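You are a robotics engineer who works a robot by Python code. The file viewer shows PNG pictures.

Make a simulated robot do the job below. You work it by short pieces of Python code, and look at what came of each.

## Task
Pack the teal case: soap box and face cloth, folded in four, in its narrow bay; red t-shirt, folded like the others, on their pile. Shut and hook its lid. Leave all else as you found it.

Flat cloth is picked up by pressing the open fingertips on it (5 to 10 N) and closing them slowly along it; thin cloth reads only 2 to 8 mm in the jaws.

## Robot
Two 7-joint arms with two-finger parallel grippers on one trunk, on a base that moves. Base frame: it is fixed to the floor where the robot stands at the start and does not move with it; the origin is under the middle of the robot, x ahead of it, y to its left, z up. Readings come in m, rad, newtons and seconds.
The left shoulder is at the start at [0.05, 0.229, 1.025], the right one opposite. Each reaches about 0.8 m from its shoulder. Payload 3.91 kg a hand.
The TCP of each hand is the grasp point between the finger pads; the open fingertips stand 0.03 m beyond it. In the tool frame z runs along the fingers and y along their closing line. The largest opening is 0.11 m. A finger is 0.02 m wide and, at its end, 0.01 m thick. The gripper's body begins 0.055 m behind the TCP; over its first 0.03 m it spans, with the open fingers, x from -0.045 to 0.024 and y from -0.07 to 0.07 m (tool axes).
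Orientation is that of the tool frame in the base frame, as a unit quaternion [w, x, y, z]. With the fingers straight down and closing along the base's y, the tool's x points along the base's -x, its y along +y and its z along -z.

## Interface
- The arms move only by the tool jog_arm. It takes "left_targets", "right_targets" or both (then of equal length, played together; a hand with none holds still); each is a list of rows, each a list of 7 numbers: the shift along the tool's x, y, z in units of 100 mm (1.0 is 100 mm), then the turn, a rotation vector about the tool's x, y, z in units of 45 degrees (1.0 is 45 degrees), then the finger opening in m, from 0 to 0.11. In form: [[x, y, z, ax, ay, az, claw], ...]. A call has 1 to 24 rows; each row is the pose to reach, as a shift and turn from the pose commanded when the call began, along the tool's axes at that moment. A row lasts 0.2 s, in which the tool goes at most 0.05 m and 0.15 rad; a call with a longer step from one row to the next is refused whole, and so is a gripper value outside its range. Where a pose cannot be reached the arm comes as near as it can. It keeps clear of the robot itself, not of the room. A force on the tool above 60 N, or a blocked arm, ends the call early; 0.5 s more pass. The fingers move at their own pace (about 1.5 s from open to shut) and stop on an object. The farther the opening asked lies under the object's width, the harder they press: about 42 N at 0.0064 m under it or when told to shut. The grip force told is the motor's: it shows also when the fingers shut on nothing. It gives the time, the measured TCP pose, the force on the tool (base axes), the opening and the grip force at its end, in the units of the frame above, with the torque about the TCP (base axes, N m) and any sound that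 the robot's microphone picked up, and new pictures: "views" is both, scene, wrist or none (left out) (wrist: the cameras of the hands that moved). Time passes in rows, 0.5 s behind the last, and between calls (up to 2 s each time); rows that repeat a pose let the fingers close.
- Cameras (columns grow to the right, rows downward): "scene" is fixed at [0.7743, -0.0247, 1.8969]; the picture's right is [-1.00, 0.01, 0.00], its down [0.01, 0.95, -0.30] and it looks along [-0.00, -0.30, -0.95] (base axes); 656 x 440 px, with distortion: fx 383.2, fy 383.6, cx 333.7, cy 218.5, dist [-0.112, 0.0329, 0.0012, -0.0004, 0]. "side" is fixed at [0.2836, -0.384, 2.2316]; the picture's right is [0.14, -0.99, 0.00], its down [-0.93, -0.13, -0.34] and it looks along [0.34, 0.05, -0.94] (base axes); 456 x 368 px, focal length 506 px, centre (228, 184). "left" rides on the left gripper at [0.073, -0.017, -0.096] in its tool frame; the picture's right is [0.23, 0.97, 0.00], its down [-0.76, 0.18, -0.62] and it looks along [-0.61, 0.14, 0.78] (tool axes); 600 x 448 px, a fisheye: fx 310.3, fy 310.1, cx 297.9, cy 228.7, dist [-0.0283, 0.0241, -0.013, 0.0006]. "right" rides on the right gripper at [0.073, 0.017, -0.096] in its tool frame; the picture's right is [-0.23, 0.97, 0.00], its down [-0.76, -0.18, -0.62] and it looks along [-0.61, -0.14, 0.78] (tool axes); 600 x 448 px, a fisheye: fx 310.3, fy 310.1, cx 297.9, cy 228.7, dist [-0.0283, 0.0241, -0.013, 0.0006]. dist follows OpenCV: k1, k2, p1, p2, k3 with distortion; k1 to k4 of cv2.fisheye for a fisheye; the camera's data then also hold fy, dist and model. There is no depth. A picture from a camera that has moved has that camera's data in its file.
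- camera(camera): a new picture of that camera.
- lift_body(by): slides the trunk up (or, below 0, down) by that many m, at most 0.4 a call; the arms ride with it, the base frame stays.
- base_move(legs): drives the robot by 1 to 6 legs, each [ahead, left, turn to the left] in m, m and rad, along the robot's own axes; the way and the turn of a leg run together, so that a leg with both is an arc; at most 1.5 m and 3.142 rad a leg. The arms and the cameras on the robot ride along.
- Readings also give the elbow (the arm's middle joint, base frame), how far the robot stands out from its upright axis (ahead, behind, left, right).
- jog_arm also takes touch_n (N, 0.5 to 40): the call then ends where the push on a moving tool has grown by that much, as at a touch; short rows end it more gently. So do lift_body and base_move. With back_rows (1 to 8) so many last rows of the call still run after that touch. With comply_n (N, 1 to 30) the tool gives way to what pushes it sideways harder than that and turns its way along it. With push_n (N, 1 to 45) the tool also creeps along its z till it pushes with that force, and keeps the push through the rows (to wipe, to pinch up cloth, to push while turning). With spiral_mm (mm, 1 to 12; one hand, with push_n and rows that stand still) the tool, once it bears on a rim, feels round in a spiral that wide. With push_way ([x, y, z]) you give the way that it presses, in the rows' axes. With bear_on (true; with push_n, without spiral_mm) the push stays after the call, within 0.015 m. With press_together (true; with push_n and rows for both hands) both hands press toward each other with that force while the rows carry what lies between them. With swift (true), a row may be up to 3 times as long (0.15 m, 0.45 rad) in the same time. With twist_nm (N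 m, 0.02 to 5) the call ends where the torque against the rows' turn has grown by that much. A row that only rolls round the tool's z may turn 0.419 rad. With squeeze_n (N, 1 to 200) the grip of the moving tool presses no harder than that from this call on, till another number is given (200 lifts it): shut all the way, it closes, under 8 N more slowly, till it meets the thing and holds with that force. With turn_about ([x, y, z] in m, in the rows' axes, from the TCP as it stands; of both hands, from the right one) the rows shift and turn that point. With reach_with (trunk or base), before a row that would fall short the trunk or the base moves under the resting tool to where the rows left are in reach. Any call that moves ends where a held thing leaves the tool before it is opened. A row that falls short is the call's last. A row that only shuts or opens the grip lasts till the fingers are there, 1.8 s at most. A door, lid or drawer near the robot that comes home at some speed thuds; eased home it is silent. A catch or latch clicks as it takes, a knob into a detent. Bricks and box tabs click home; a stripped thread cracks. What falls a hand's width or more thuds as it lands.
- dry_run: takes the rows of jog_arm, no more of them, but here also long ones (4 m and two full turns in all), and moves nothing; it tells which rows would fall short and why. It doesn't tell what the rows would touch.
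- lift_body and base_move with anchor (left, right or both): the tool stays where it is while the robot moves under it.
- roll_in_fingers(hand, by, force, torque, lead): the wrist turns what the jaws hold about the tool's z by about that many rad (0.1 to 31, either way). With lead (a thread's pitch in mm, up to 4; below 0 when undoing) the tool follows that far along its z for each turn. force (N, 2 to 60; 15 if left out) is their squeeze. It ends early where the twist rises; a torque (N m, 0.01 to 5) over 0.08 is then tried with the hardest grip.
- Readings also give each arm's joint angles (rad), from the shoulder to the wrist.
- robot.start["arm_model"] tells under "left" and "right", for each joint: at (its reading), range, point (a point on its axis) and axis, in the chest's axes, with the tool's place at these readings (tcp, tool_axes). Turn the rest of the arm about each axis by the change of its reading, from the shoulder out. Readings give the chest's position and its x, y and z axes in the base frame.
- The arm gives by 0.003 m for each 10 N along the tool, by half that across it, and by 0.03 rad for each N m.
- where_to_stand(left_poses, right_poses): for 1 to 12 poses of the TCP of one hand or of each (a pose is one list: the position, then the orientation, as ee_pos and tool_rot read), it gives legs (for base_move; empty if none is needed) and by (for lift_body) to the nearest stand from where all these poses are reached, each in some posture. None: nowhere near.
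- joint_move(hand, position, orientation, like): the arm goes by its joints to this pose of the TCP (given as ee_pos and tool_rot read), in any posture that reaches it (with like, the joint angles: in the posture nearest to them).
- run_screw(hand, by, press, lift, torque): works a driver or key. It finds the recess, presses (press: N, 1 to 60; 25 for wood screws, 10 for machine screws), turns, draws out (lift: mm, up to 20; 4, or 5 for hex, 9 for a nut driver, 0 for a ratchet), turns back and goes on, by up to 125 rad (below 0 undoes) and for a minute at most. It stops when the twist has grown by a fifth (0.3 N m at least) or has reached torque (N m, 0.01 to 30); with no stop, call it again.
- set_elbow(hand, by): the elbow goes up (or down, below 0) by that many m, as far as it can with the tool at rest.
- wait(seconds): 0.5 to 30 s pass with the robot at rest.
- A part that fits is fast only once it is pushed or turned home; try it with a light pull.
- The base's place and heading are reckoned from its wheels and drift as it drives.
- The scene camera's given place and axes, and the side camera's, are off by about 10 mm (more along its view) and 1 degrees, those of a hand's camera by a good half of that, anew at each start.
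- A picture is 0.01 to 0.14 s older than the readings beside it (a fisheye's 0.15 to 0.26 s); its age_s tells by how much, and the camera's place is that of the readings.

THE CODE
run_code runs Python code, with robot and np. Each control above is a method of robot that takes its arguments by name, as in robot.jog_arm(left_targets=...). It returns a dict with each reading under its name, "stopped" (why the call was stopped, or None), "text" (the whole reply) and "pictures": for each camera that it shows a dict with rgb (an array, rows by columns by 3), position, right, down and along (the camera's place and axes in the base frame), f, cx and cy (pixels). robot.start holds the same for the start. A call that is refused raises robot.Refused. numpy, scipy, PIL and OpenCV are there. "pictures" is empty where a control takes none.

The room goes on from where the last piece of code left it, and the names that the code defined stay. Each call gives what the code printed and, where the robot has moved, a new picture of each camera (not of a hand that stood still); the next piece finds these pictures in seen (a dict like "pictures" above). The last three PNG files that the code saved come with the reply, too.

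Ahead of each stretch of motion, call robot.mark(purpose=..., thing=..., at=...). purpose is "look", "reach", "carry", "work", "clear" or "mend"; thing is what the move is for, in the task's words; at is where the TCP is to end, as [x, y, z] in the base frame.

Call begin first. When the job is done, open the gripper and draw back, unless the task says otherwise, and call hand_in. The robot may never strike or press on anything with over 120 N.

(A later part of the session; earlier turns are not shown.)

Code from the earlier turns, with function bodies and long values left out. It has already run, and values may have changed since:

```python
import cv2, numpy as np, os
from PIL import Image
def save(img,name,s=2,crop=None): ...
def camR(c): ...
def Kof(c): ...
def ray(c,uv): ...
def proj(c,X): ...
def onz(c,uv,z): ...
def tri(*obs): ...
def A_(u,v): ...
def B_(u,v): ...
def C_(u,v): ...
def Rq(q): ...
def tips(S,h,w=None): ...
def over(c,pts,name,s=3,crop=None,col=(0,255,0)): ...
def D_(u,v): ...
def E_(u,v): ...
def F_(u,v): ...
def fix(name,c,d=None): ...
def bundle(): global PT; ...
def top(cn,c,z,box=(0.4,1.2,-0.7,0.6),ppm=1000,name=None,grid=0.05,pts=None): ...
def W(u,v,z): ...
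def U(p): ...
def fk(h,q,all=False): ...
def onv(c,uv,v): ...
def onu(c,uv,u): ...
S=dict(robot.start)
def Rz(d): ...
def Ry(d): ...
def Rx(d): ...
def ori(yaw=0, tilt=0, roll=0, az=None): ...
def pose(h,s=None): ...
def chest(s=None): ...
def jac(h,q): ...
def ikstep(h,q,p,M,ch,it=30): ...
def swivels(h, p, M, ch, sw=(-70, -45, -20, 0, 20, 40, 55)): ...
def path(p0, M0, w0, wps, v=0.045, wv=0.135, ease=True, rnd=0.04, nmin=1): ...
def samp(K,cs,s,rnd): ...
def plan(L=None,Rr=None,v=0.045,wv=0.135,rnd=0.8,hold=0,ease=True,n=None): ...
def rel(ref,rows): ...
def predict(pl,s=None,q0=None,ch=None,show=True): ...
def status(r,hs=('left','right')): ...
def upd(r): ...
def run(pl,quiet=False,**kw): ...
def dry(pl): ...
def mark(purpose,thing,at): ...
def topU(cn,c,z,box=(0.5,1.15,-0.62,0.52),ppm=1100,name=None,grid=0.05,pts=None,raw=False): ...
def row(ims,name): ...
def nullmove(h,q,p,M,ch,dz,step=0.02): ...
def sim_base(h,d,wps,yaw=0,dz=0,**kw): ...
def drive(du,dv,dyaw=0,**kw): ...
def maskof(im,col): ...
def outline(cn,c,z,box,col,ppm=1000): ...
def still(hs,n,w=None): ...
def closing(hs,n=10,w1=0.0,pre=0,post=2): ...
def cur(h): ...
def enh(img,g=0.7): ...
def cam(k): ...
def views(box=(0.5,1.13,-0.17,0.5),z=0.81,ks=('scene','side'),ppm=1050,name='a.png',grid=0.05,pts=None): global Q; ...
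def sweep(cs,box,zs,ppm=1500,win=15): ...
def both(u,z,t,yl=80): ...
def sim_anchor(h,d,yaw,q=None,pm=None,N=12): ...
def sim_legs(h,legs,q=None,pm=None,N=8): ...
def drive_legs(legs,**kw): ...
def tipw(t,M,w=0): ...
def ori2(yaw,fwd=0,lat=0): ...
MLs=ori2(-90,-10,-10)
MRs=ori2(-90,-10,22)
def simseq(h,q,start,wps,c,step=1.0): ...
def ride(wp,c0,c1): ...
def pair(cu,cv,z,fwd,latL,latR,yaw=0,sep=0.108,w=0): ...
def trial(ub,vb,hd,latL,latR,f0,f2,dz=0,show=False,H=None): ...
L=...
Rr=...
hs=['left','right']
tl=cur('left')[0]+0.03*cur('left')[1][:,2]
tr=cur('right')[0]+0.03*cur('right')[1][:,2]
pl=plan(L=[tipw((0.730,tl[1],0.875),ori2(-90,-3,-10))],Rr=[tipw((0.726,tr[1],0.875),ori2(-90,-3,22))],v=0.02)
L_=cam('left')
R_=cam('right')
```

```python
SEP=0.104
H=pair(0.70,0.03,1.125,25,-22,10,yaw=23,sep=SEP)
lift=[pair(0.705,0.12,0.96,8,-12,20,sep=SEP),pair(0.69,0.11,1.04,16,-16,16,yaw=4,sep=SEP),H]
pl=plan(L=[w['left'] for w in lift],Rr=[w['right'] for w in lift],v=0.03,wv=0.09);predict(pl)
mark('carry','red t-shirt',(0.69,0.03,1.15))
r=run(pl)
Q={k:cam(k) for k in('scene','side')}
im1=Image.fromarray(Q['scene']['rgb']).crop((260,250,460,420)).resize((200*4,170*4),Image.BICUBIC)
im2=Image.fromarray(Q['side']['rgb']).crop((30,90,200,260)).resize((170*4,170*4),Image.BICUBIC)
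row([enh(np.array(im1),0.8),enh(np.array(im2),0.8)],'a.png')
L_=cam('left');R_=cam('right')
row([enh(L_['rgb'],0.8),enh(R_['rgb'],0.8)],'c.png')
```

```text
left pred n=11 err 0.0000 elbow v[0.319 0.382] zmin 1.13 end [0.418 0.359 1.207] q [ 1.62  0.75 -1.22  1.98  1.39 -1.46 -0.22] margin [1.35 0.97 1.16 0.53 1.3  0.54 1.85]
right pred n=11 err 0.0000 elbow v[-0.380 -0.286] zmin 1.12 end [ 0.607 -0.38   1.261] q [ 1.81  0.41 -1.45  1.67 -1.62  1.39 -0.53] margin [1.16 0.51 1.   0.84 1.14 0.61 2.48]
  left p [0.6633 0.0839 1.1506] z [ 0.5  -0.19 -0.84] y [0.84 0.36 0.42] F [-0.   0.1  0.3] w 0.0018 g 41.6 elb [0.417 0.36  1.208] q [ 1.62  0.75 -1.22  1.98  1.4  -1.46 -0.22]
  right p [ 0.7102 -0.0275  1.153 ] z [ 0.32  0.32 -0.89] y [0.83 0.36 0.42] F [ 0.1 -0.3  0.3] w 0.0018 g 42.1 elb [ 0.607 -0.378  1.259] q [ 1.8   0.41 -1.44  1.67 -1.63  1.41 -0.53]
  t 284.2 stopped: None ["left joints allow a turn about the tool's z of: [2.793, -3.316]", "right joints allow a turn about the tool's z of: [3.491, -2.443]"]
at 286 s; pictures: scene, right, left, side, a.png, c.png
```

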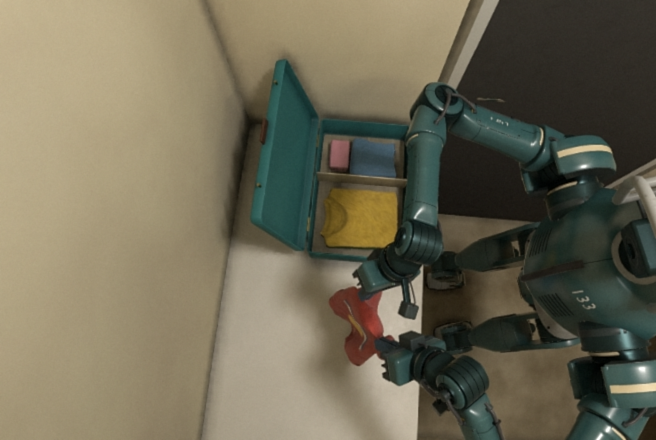

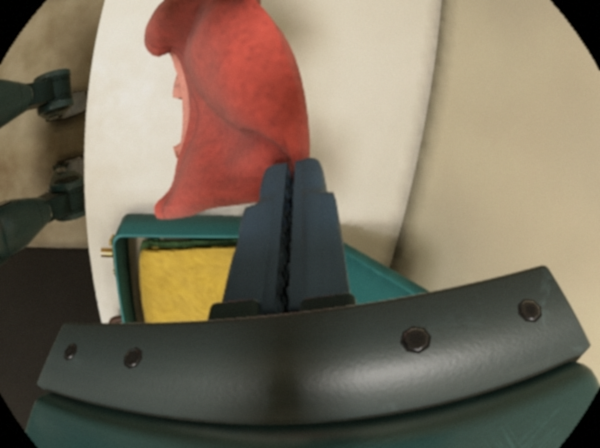

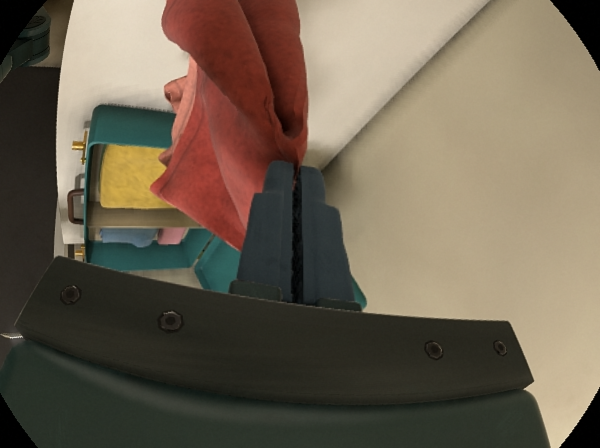

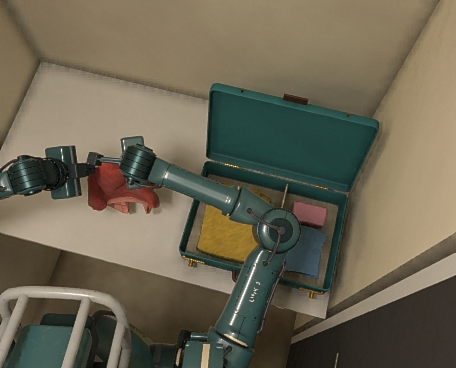

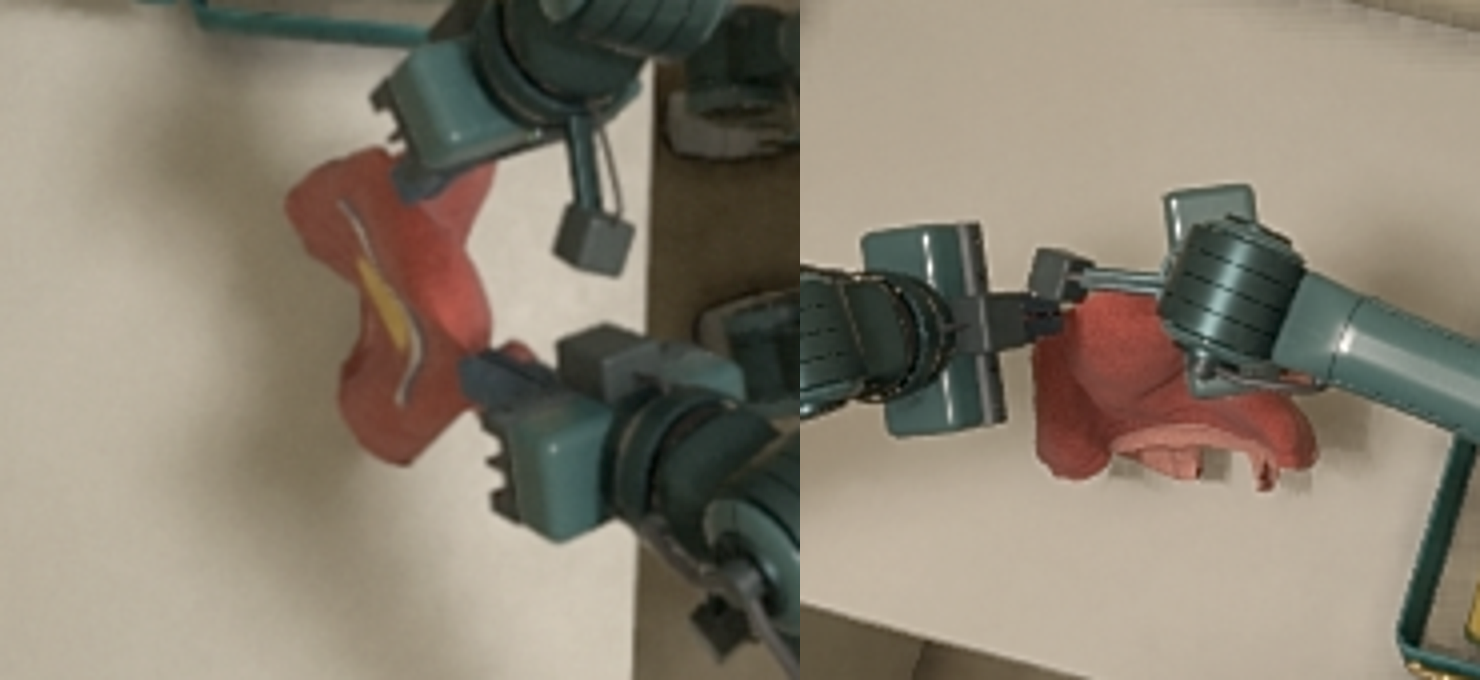

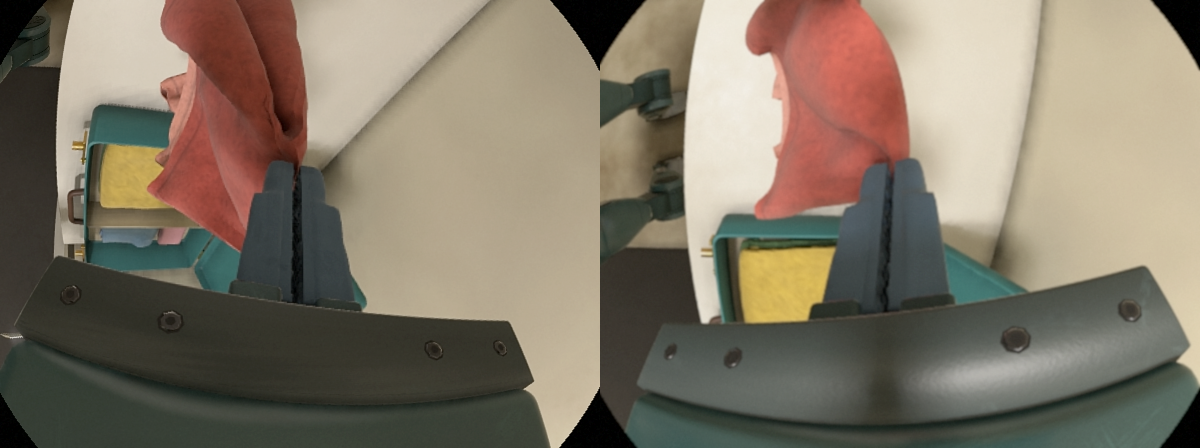

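```python
mark('carry','red t-shirt',(0.716,-0.137,1.15))
r=drive(0.044,0.164,-39.1)
status(r)
Q={k:cam(k) for k in('scene','side')}
im1=Image.fromarray(Q['scene']['rgb']).crop((260,160,460,330)).resize((200*4,170*4),Image.BICUBIC)
im2=Image.fromarray(Q['side']['rgb']).crop((100,110,270,280)).resize((170*4,170*4),Image.BICUBIC)
row([enh(np.array(im1),0.8),enh(np.array(im2),0.8)],'a.png')
L_=cam('left');R_=cam('right')
row([enh(L_['rgb'],0.8),enh(R_['rgb'],0.8)],'c.png')
```

```text
base [0.256 0.044 1.19 ] head -27.8 None
  left p [ 0.7296 -0.083   1.1506] z [ 0.27 -0.47 -0.84] y [ 0.87 -0.25  0.42] F [ 0.1 -0.1  0.5] w 0.0018 g 42.2 elb [0.71  0.287 1.208] q [ 1.62  0.75 -1.22  1.98  1.4  -1.46 -0.21]
  right p [ 0.6963 -0.1987  1.1527] z [ 0.45  0.05 -0.89] y [ 0.87 -0.24  0.42] F [-0.2 -0.3  0.3] w 0.0018 g 42.1 elb [ 0.396 -0.407  1.259] q [ 1.8   0.41 -1.44  1.67 -1.63  1.41 -0.53]
  t 288.3 stopped: None []
at 290 s; pictures: scene, right, left, side, a.png, c.png
```

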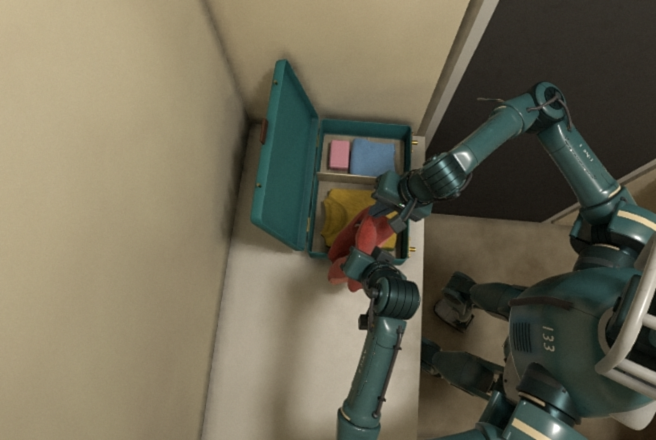

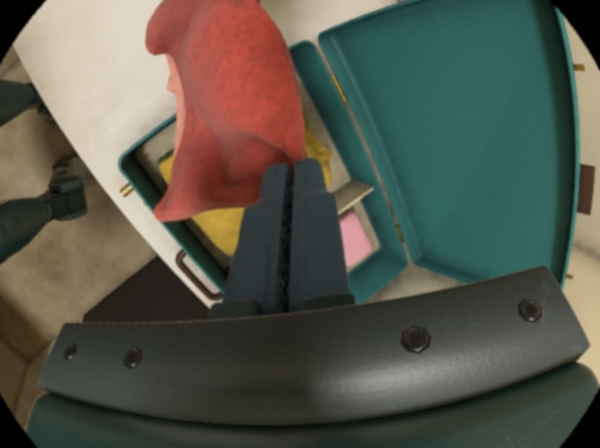

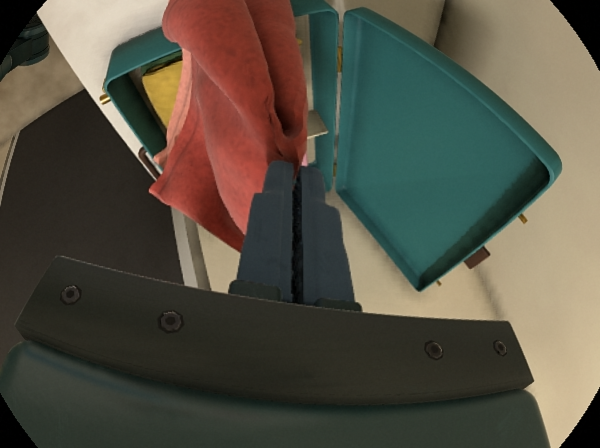

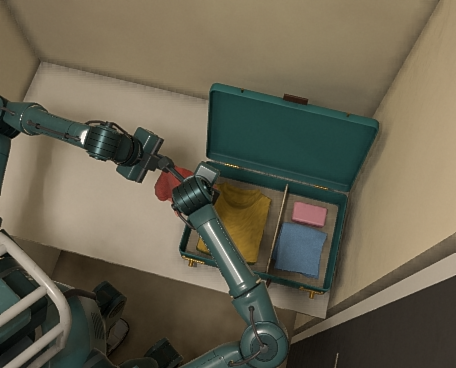

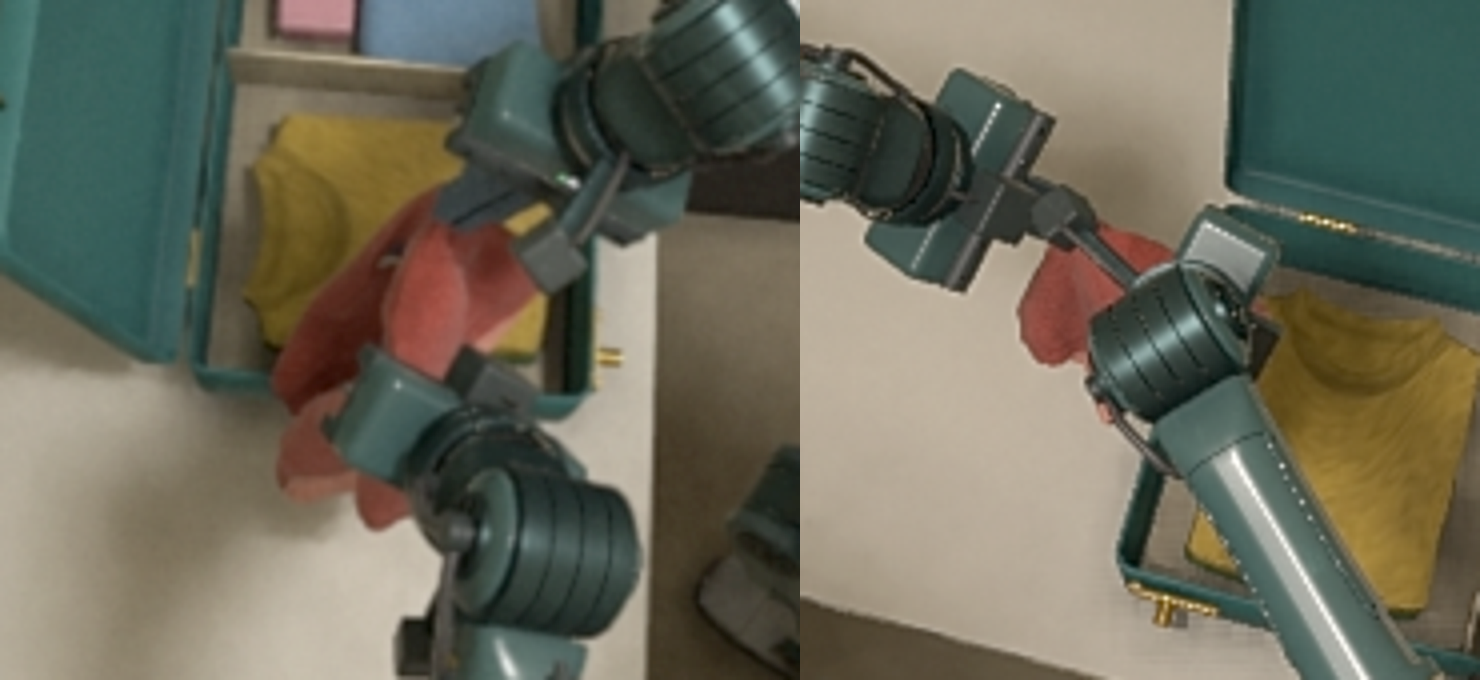

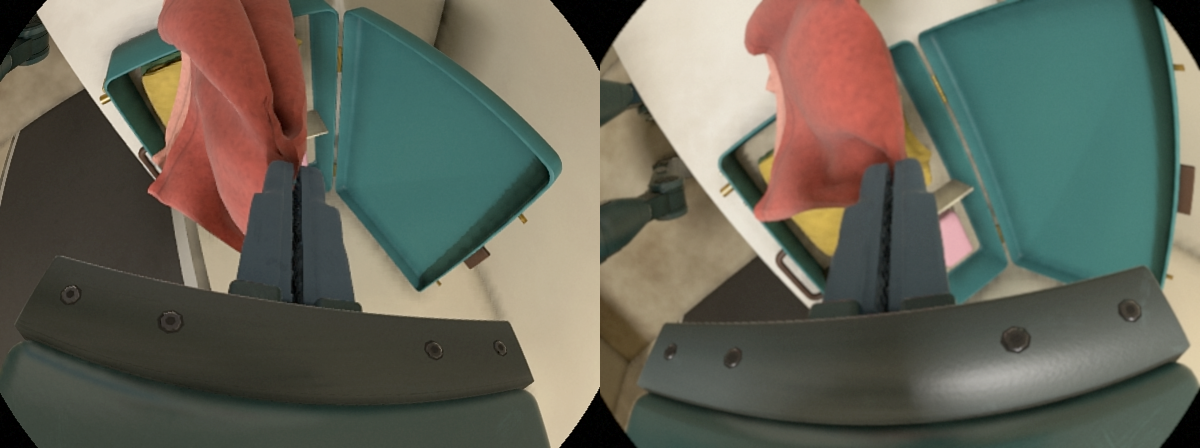

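```python
LID1={'left':L_,'right':R_,'scene':Q['scene'],'side':Q['side']}
save(enh(L_['rgb'],0.8),'a.png',5,(390,130,590,310))
save(enh(R_['rgb'],0.8),'b.png',4,(480,0,600,300))
im1=Image.fromarray(Q['scene']['rgb']).crop((240,50,330,260)).resize((90*5,210*5),Image.BICUBIC)
im2=Image.fromarray(Q['side']['rgb']).crop((195,70,395,280)).resize((200*5,210*5),Image.BICUBIC)
row([enh(np.array(im1),0.8),enh(np.array(im2),0.8)],'c.png')
```

```text
at 290 s; pictures: a.png, b.png, c.png
```

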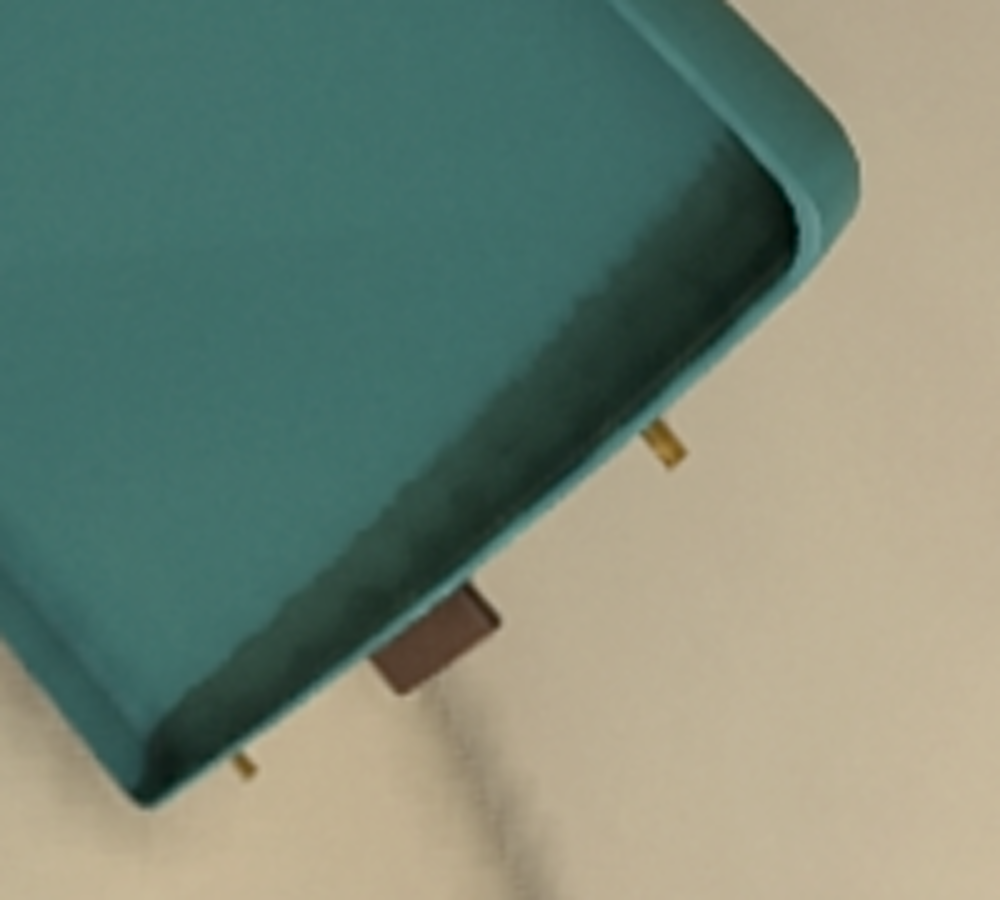

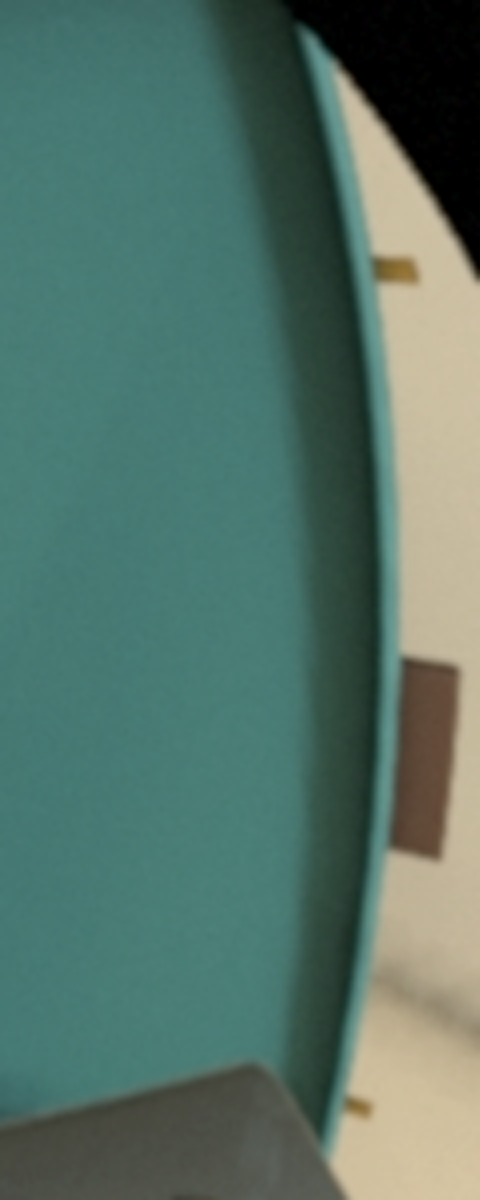

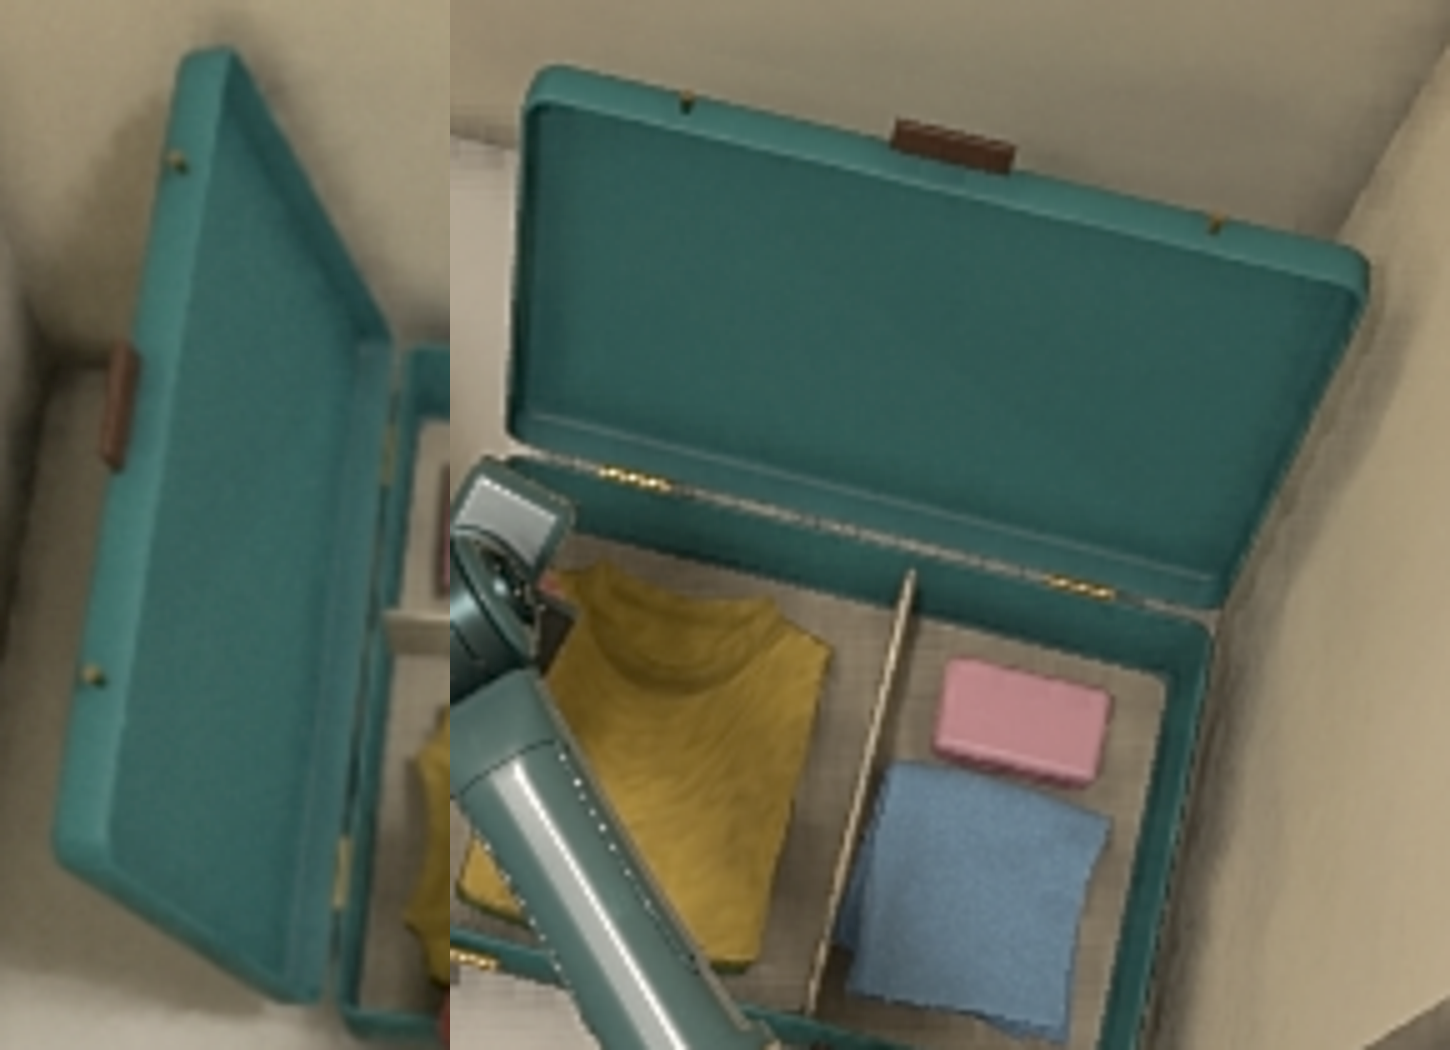

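```python
C={k:fix(k,LID1[k]) for k in LID1}
def px(x0,y0,s,x,y): return (x0+(x+0.5)/s-0.5,y0+(y+0.5)/s-0.5)
lp=lambda x,y:(C['left'],px(390,130,5,x,y));rp=lambda x,y:(C['right'],px(480,0,4,x,y))
sp=lambda x,y:(C['scene'],px(240,50,5,x,y));dp=lambda x,y:(C['side'],px(195,70,5,x-450,y))
T={'tabL_top':[lp(495,625),rp(459,669),sp(110,466),dp(896,122)],
'tabR_top':[lp(402,696),rp(441,859),sp(120,344),dp(1016,148)],
'pegL_top':[lp(679,460),rp(416,270),sp(91,674),dp(688,96)],
'pegR_top':[lp(252,774),rp(372,1110),sp(175,159),dp(1217,220)],
'rimL':[lp(820,232),sp(108,862),dp(527,106)],
'rimR':[lp(147,808),sp(234,52),dp(1364,292)],
'hingeL':[(C['left'],(340,59)),(C['right'],(339,88)),sp(342,872),dp(636,478)],
'hingeR':[(C['left'],(335,170)),(C['right'],(400,233)),sp(388,455),dp(1082,587)]}
for k,o in T.items():
    X,e=tri(*o);print(k,U(X).round(4),e)
```

```text
tabL_top [ 0.9697 -0.3243  1.1695] [np.float64(0.0076), np.float64(0.0011), np.float64(0.0044), np.float64(0.0055)]
tabR_top [ 0.9717 -0.3846  1.1705] [np.float64(0.0073), np.float64(0.002), np.float64(0.0026), np.float64(0.0052)]
pegL_top [ 0.9622 -0.225   1.1651] [np.float64(0.0075), np.float64(0.0023), np.float64(0.0017), np.float64(0.0046)]
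pegR_top [ 0.9626 -0.486   1.1661] [np.float64(0.0085), np.float64(0.0007), np.float64(0.0019), np.float64(0.0064)]
rimL [ 0.9445 -0.1472  1.1548] [np.float64(0.0069), np.float64(0.0005), np.float64(0.0065)]
rimR [ 0.9484 -0.5604  1.155 ] [np.float64(0.0107), np.float64(0.0049), np.float64(0.0071)]
hingeL [ 0.8765 -0.2271  0.879 ] [np.float64(0.0064), np.float64(0.0011), np.float64(0.003), np.float64(0.0025)]
hingeR [ 0.8769 -0.4899  0.8825] [np.float64(0.009), np.float64(0.0008), np.float64(0.0032), np.float64(0.0052)]
at 290 s; pictures: none, as the robot has not moved
```

```python
wp=[pair(0.765,-0.215,1.13,25,-22,10,yaw=-6,sep=SEP),pair(0.80,-0.274,1.11,25,-22,10,sep=SEP)]
pl=plan(L=[w['left'] for w in wp],Rr=[w['right'] for w in wp],v=0.028,wv=0.09);predict(pl)
mark('carry','red t-shirt',(0.787,-0.274,1.137))
r=run(pl)
def look2(c1=(280,130,450,300),c2=(160,130,330,300),s=4):
    global Q,L_,R_
    Q={k:cam(k) for k in('scene','side')}
    ims=[]
    for k,c in(('scene',c1),('side',c2)):
        ims.append(enh(cv2.resize(Q[k]['rgb'][c[1]:c[3],c[0]:c[2]],None,fx=s,fy=s,interpolation=cv2.INTER_CUBIC),0.8))
    row(ims,'a.png')
    L_=cam('left');R_=cam('right')
look2()
row([enh(L_['rgb'],0.8),enh(R_['rgb'],0.8)],'c.png')
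```

```text
left pred n=7 err 0.0002 elbow v[0.151 0.275] zmin 1.21 end [0.708 0.151 1.219] q [ 1.65  0.31 -1.35  1.43  1.19 -1.44 -0.06] margin [1.31 0.71 1.21 0.57 1.49 0.53 2.81]
right pred n=7 err 0.0000 elbow v[-0.411 -0.392] zmin 1.23 end [ 0.419 -0.392  1.232] q [ 1.7   0.33 -1.39  0.97 -1.49  1.37 -1.44] margin [1.17 0.73 1.13 0.89 1.24 0.61 1.56]
  left p [ 0.7883 -0.2104  1.1346] z [ 0.39 -0.38 -0.84] y [0.91 0.   0.42] F [-0.1 -0.1  0.4] w 0.0018 g 42.3 elb [0.708 0.152 1.215] q [ 1.64  0.31 -1.33  1.44  1.18 -1.45 -0.07]
  right p [ 0.7873 -0.3312  1.1359] z [ 0.42  0.17 -0.89] y [ 0.91 -0.    0.42] F [-0.2 -0.3  0.2] w 0.0018 g 42.1 elb [ 0.418 -0.392  1.23 ] q [ 1.69  0.33 -1.38  0.97 -1.5   1.37 -1.44]
  t 291.6 stopped: None ["left joints allow a turn about the tool's z of: [2.967, -3.84]", "right joints allow a turn about the tool's z of: [4.363, -1.571]"]
at 293 s; pictures: scene, right, left, side, a.png, c.png
```

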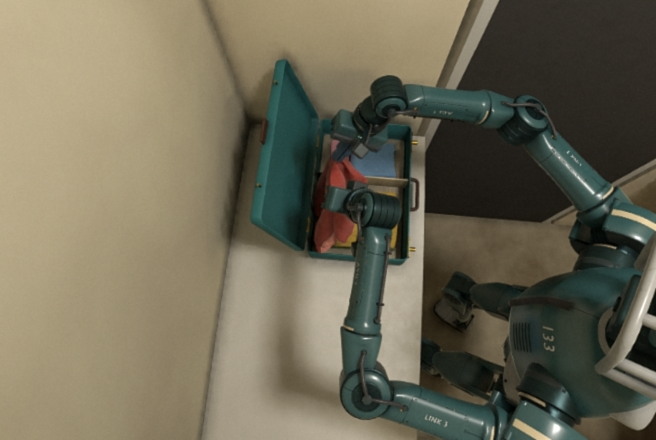

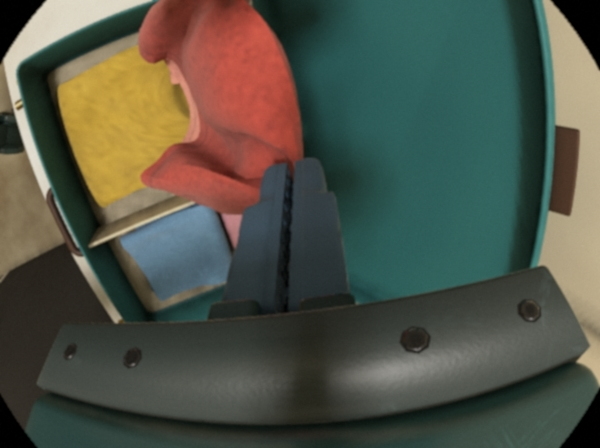

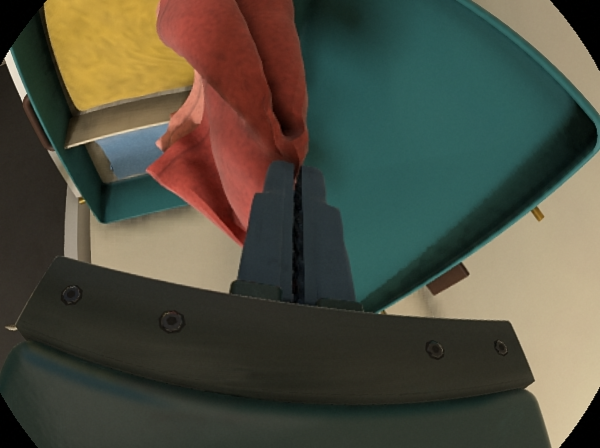

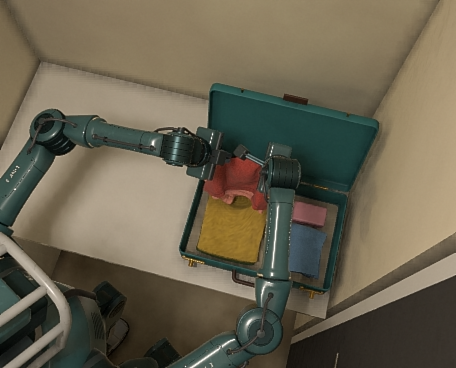

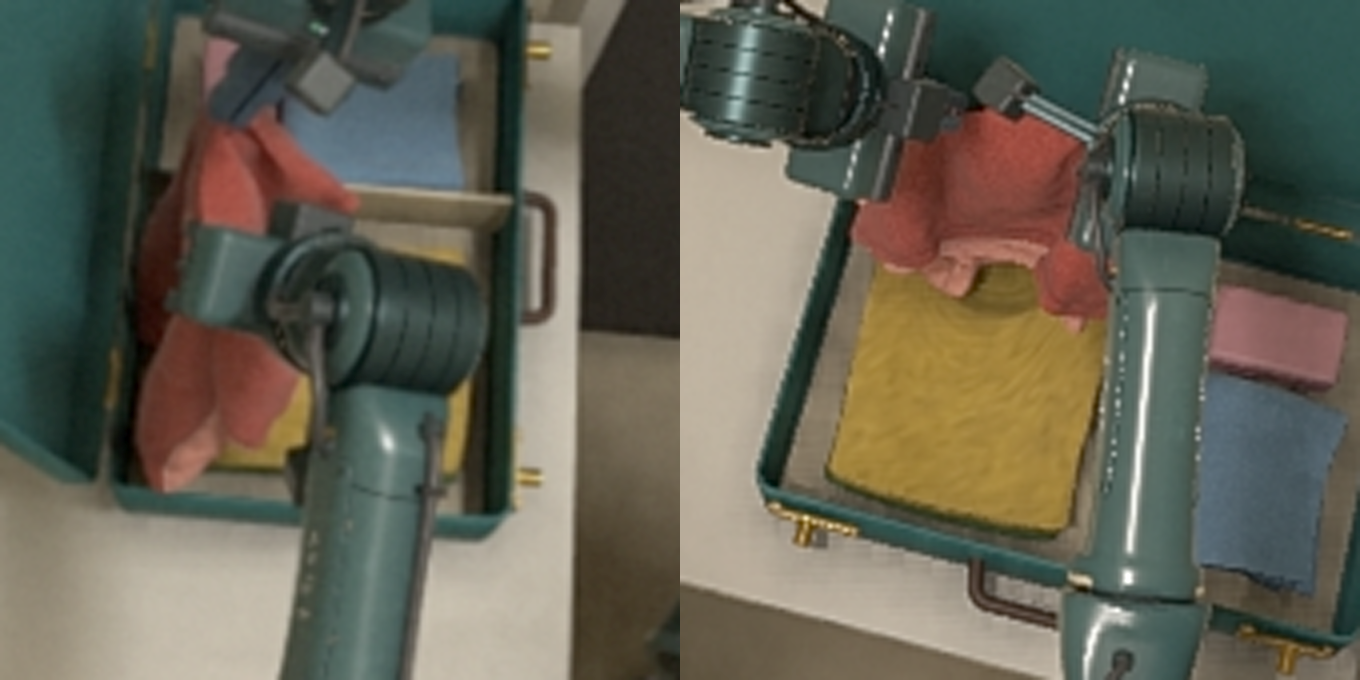

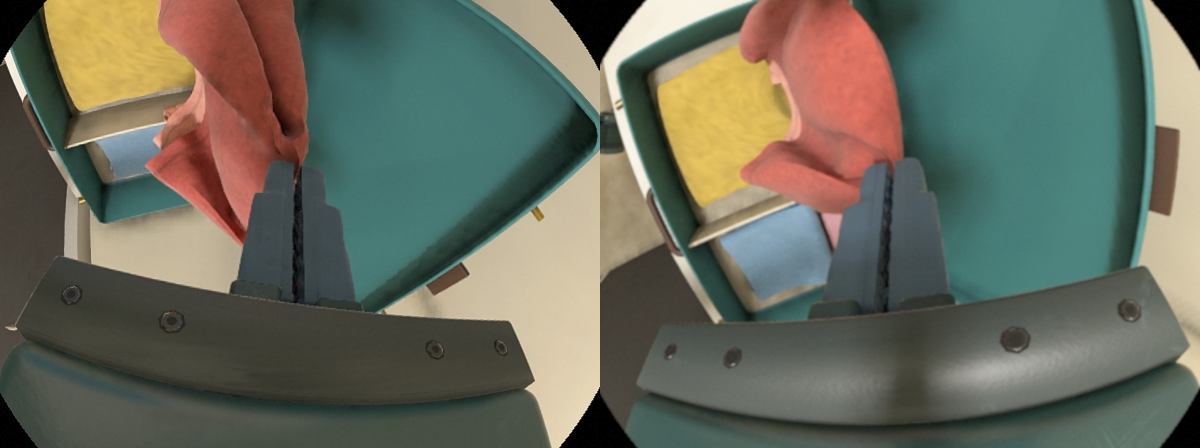

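```python
LID2={'left':L_,'right':R_,'scene':Q['scene'],'side':Q['side']}
C={k:fix(k,LID2[k]) for k in LID2}
print('hemR',[U(x) if i==0 else x for i,x in enumerate(tri((C['scene'],(369.5,180.7)),(C['right'],(141,178)),(C['left'],(147,172))))])
print('hemL',[U(x) if i==0 else x for i,x in enumerate(tri((C['scene'],(345,241)),(C['right'],(150,57)),(C['side'],(211,196))))])
print('flapR',[U(x) if i==0 else x for i,x in enumerate(tri((C['left'],(157,146)),(C['side'],(259,211))))])
print('flapL',[U(x) if i==0 else x for i,x in enumerate(tri((C['right'],(172,82)),(C['side'],(229,203))))])
for z in(0.88,0.92,0.96):
    print(z,'shoulderL',U(onz(C['scene'],(320.5,252),z)).round(3),'far bulge',U(onz(C['scene'],(314,202),z)).round(3))
save(enh(Q['scene']['rgb'],0.7),'a.png',8,(300,150,390,265))
save(enh(Q['side']['rgb'],0.7),'b.png',8,(195,145,285,225))
```

```text
hemR [array([ 0.7216, -0.3203,  1.0043]), [np.float64(0.0048), np.float64(0.0011), np.float64(0.0044)]]
hemL [array([ 0.762 , -0.199 ,  0.8651]), [np.float64(0.0082), np.float64(0.0186), np.float64(0.0113)]]
flapR [array([ 0.7345, -0.3375,  0.9577]), [np.float64(0.0014), np.float64(0.0014)]]
flapL [array([ 0.7654, -0.2482,  0.862 ]), [np.float64(0.0009), np.float64(0.0009)]]
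0.88 shoulderL [[ 0.831 -0.152  0.88 ]] far bulge [[ 0.864 -0.295  0.88 ]]
0.92 shoulderL [[ 0.829 -0.143  0.92 ]] far bulge [[ 0.86  -0.281  0.92 ]]
0.96 shoulderL [[ 0.827 -0.135  0.96 ]] far bulge [[ 0.856 -0.267  0.96 ]]
at 293 s; pictures: a.png, b.png
```

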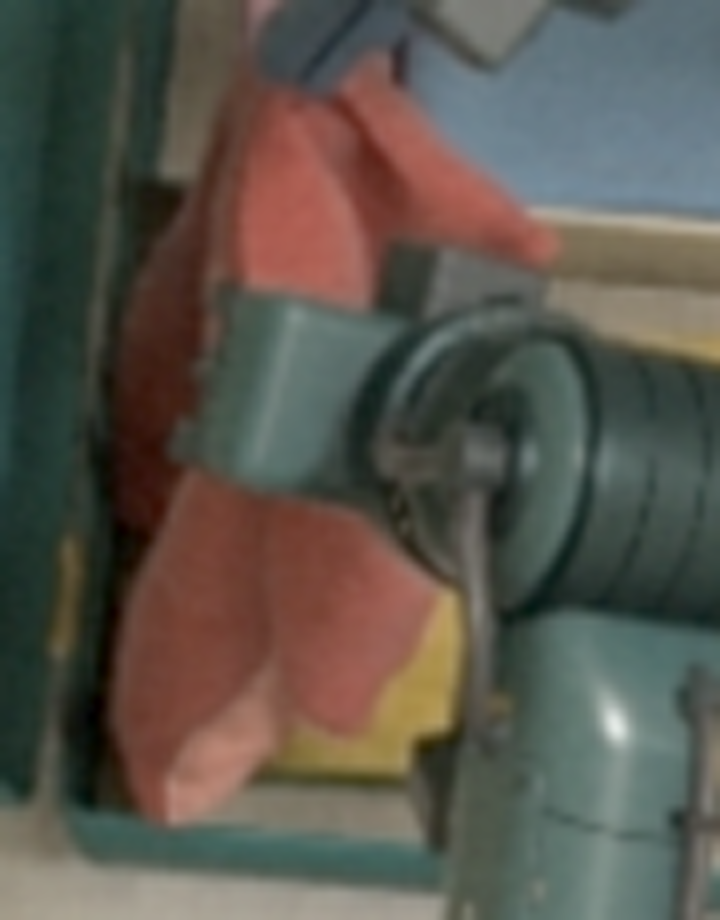

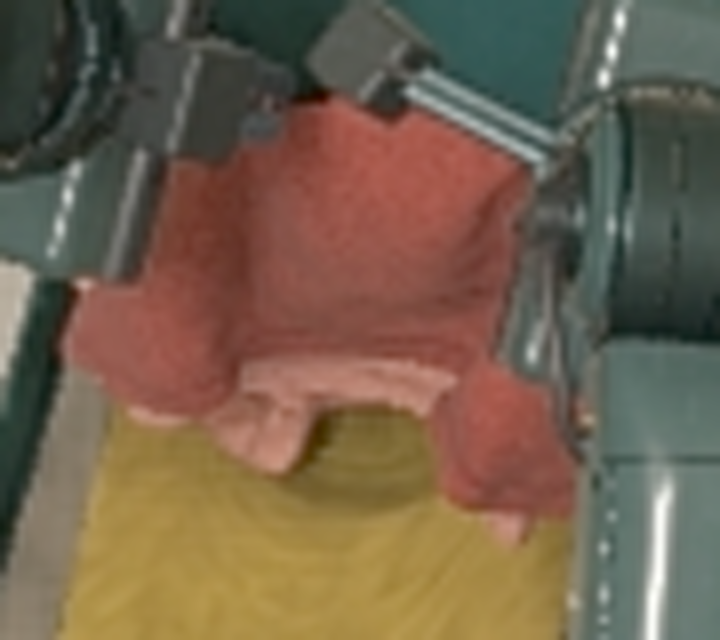

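```python
for z in(0.89,0.95):
  for p_ in[(360,366),(345,350),(332,301),(355,287),(350,328),(383,292)]:
    X=U(onz(C['scene'],p_,z))[0];print(z,p_,(Rz(-23)@(X-np.array([0.70,0.03,0])))[:2].round(3))
# same hand-camera views, before and now
row([enh(LID1['right']['rgb'][:260,100:360],0.8),enh(LID2['right']['rgb'][:260,100:360],0.8),enh(LID1['left']['rgb'][:260,100:360],0.8),enh(LID2['left']['rgb'][:260,100:360],0.8)],'c.png')
r=upd(robot.wait(seconds=0.5)) if False else None
print(S['left_force'],S['right_force'])
```

```text
0.89 (360, 366) [0.044 0.096]
0.89 (345, 350) [0.068 0.047]
0.89 (332, 301) [ 0.061 -0.082]
0.89 (355, 287) [-0.008 -0.098]
0.89 (350, 328) [ 0.038 -0.001]
0.89 (383, 292) [-0.075 -0.062]
0.95 (360, 366) [0.046 0.09 ]
0.95 (345, 350) [0.068 0.044]
0.95 (332, 301) [ 0.062 -0.077]
0.95 (355, 287) [-0.003 -0.092]
0.95 (350, 328) [ 0.04  -0.001]
0.95 (383, 292) [-0.066 -0.058]
[-0.1, -0.1, 0.4] [-0.2, -0.3, 0.2]
at 293 s; pictures: c.png
```

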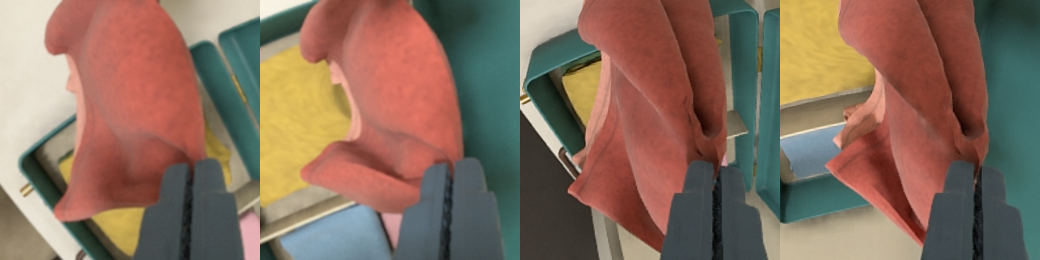

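```python
mark('mend','red t-shirt',(0.775,-0.28,1.168))
wp=[pair(0.788,-0.280,1.142,25,-22,10,sep=SEP+0.002)]
pl=plan(L=[w['left'] for w in wp],Rr=[w['right'] for w in wp],v=0.015,wv=0.09);predict(pl)
r=run(pl)
look2()
row([enh(L_['rgb'],0.8),enh(R_['rgb'],0.8)],'c.png')
```

```text
left pred n=4 err 0.0002 elbow v[0.141 0.149] zmin 1.22 end [0.704 0.141 1.233] q [ 1.7   0.27 -1.31  1.41  1.21 -1.5  -0.06] margin [1.27 0.68 1.24 1.09 1.65 0.5  2.93]
right pred n=4 err 0.0001 elbow v[-0.396 -0.393] zmin 1.23 end [ 0.412 -0.396  1.245] q [ 1.74  0.35 -1.36  0.98 -1.48  1.43 -1.44] margin [1.22 0.73 1.19 0.94 1.37 0.58 1.56]
  left p [ 0.7763 -0.2147  1.1675] z [ 0.39 -0.38 -0.84] y [ 0.91 -0.    0.42] F [ 0.1 -0.1  0.2] w 0.0018 g 42.6 elb [0.704 0.143 1.235] q [ 1.7   0.28 -1.32  1.41  1.22 -1.49 -0.06]
  right p [ 0.7752 -0.3384  1.1683] z [ 0.42  0.17 -0.89] y [ 0.91 -0.    0.42] F [-0.3 -0.4  0.4] w 0.0018 g 42.4 elb [ 0.412 -0.396  1.245] q [ 1.74  0.35 -1.36  0.98 -1.48  1.43 -1.44]
  t 294.6 stopped: None ["left joints allow a turn about the tool's z of: [2.967, -3.84]", "right joints allow a turn about the tool's z of: [4.363, -1.571]"]
at 296 s; pictures: scene, right, left, side, a.png, c.png
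```

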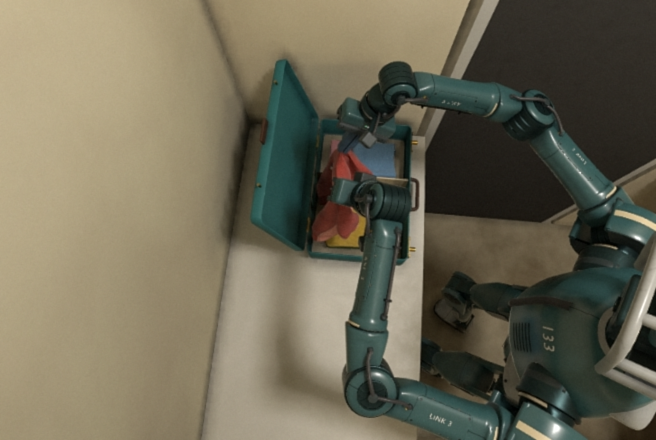

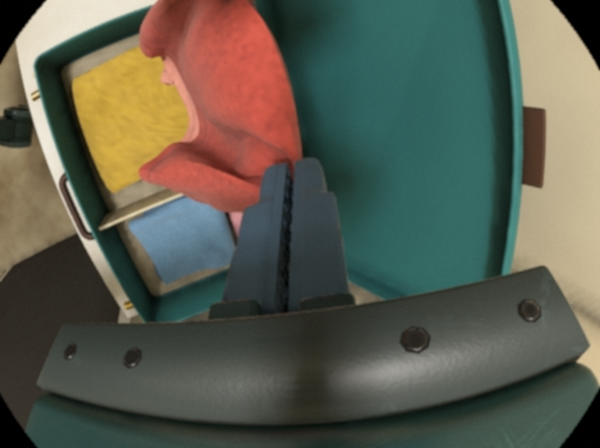

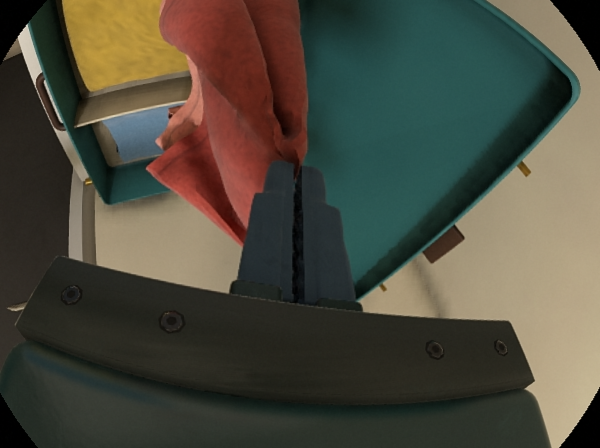

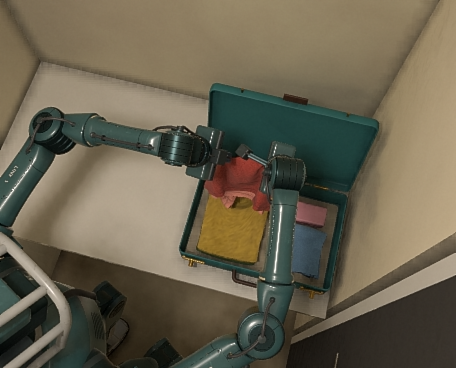

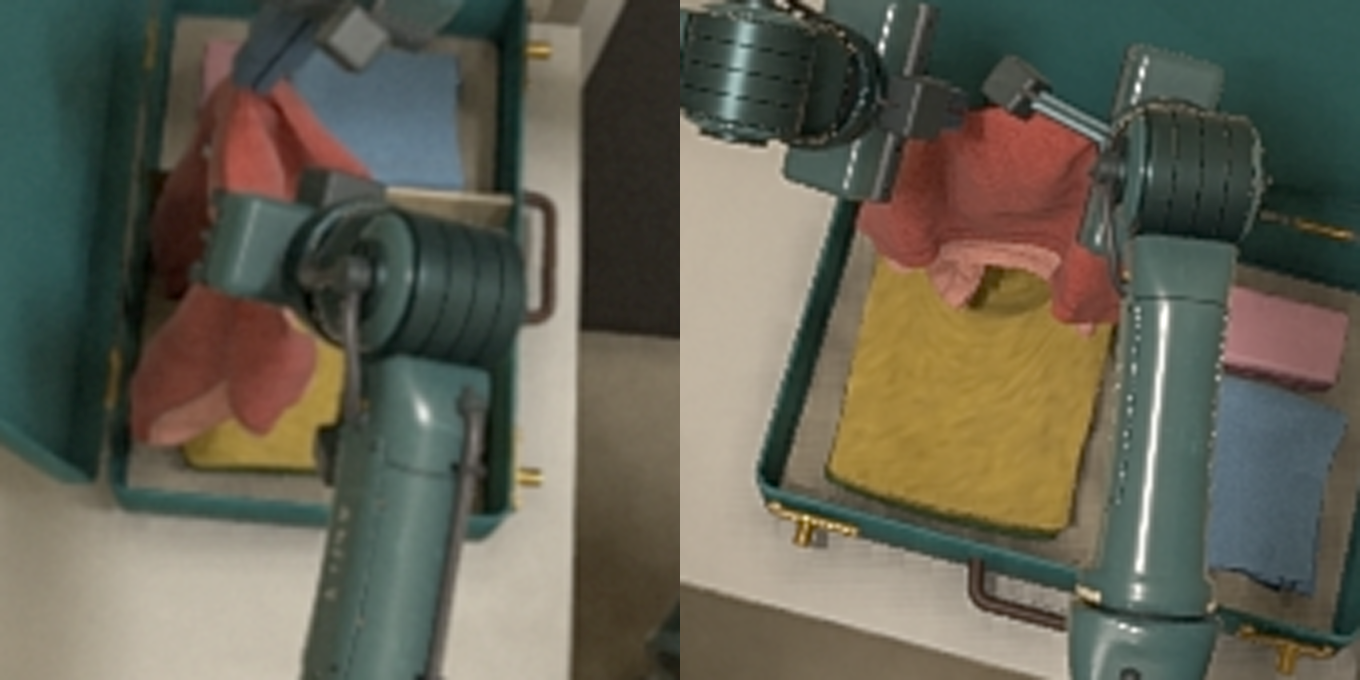

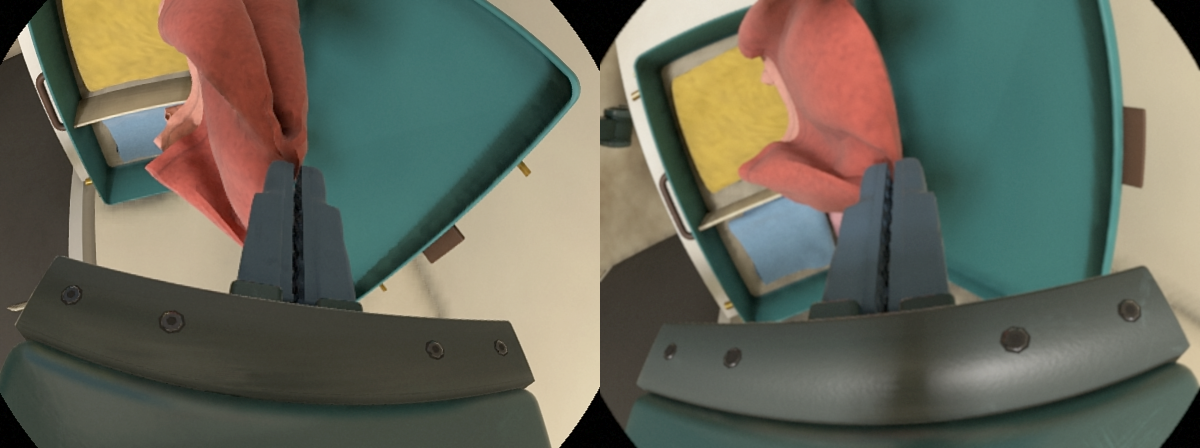

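```python
SEP=0.106
mark('carry','red t-shirt',(0.74,-0.283,1.02))
wp=[pair(0.788,-0.287,1.10,25,-22,10,sep=SEP),pair(0.785,-0.287,1.055,25,-22,10,sep=SEP),pair(0.752,-0.283,0.995,25,-22,10,sep=SEP)]
pl=plan(L=[w['left'] for w in wp],Rr=[w['right'] for w in wp],v=0.018,wv=0.09);predict(pl)
r=run(pl)
look2()
row([enh(L_['rgb'],0.8),enh(R_['rgb'],0.8)],'c.png')
```

```text
left pred n=10 err 0.0001 elbow v[0.141 0.150] zmin 1.16 end [0.708 0.15  1.162] q [ 1.47  0.31 -1.48  1.61  0.99 -1.34  0.16] margin [1.27 0.68 1.09 0.91 1.65 0.52 2.84]
right pred n=10 err 0.0001 elbow v[-0.438 -0.398] zmin 1.17 end [ 0.367 -0.438  1.171] q [ 1.5   0.55 -1.44  1.33 -1.6   1.18 -1.34] margin [1.24 0.76 1.13 0.96 1.26 0.59 1.56]
  left p [ 0.7404 -0.2178  1.0201] z [ 0.39 -0.38 -0.84] y [0.91 0.   0.42] F [-0.1 -0.1  0.6] w 0.0018 g 41.9 elb [0.708 0.151 1.161] q [ 1.48  0.31 -1.48  1.61  0.99 -1.34  0.17]
  right p [ 0.7395 -0.3413  1.0218] z [ 0.42  0.17 -0.89] y [0.91 0.   0.42] F [-0.3 -0.2  0.7] w 0.0018 g 41.8 elb [ 0.367 -0.439  1.169] q [ 1.49  0.56 -1.43  1.33 -1.6   1.19 -1.34]
  t 298.7 stopped: None ["left joints allow a turn about the tool's z of: [3.316, -3.665]", "right joints allow a turn about the tool's z of: [4.363, -1.571]"]
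at 299 s; pictures: scene, right, left, side, a.png, c.png
```

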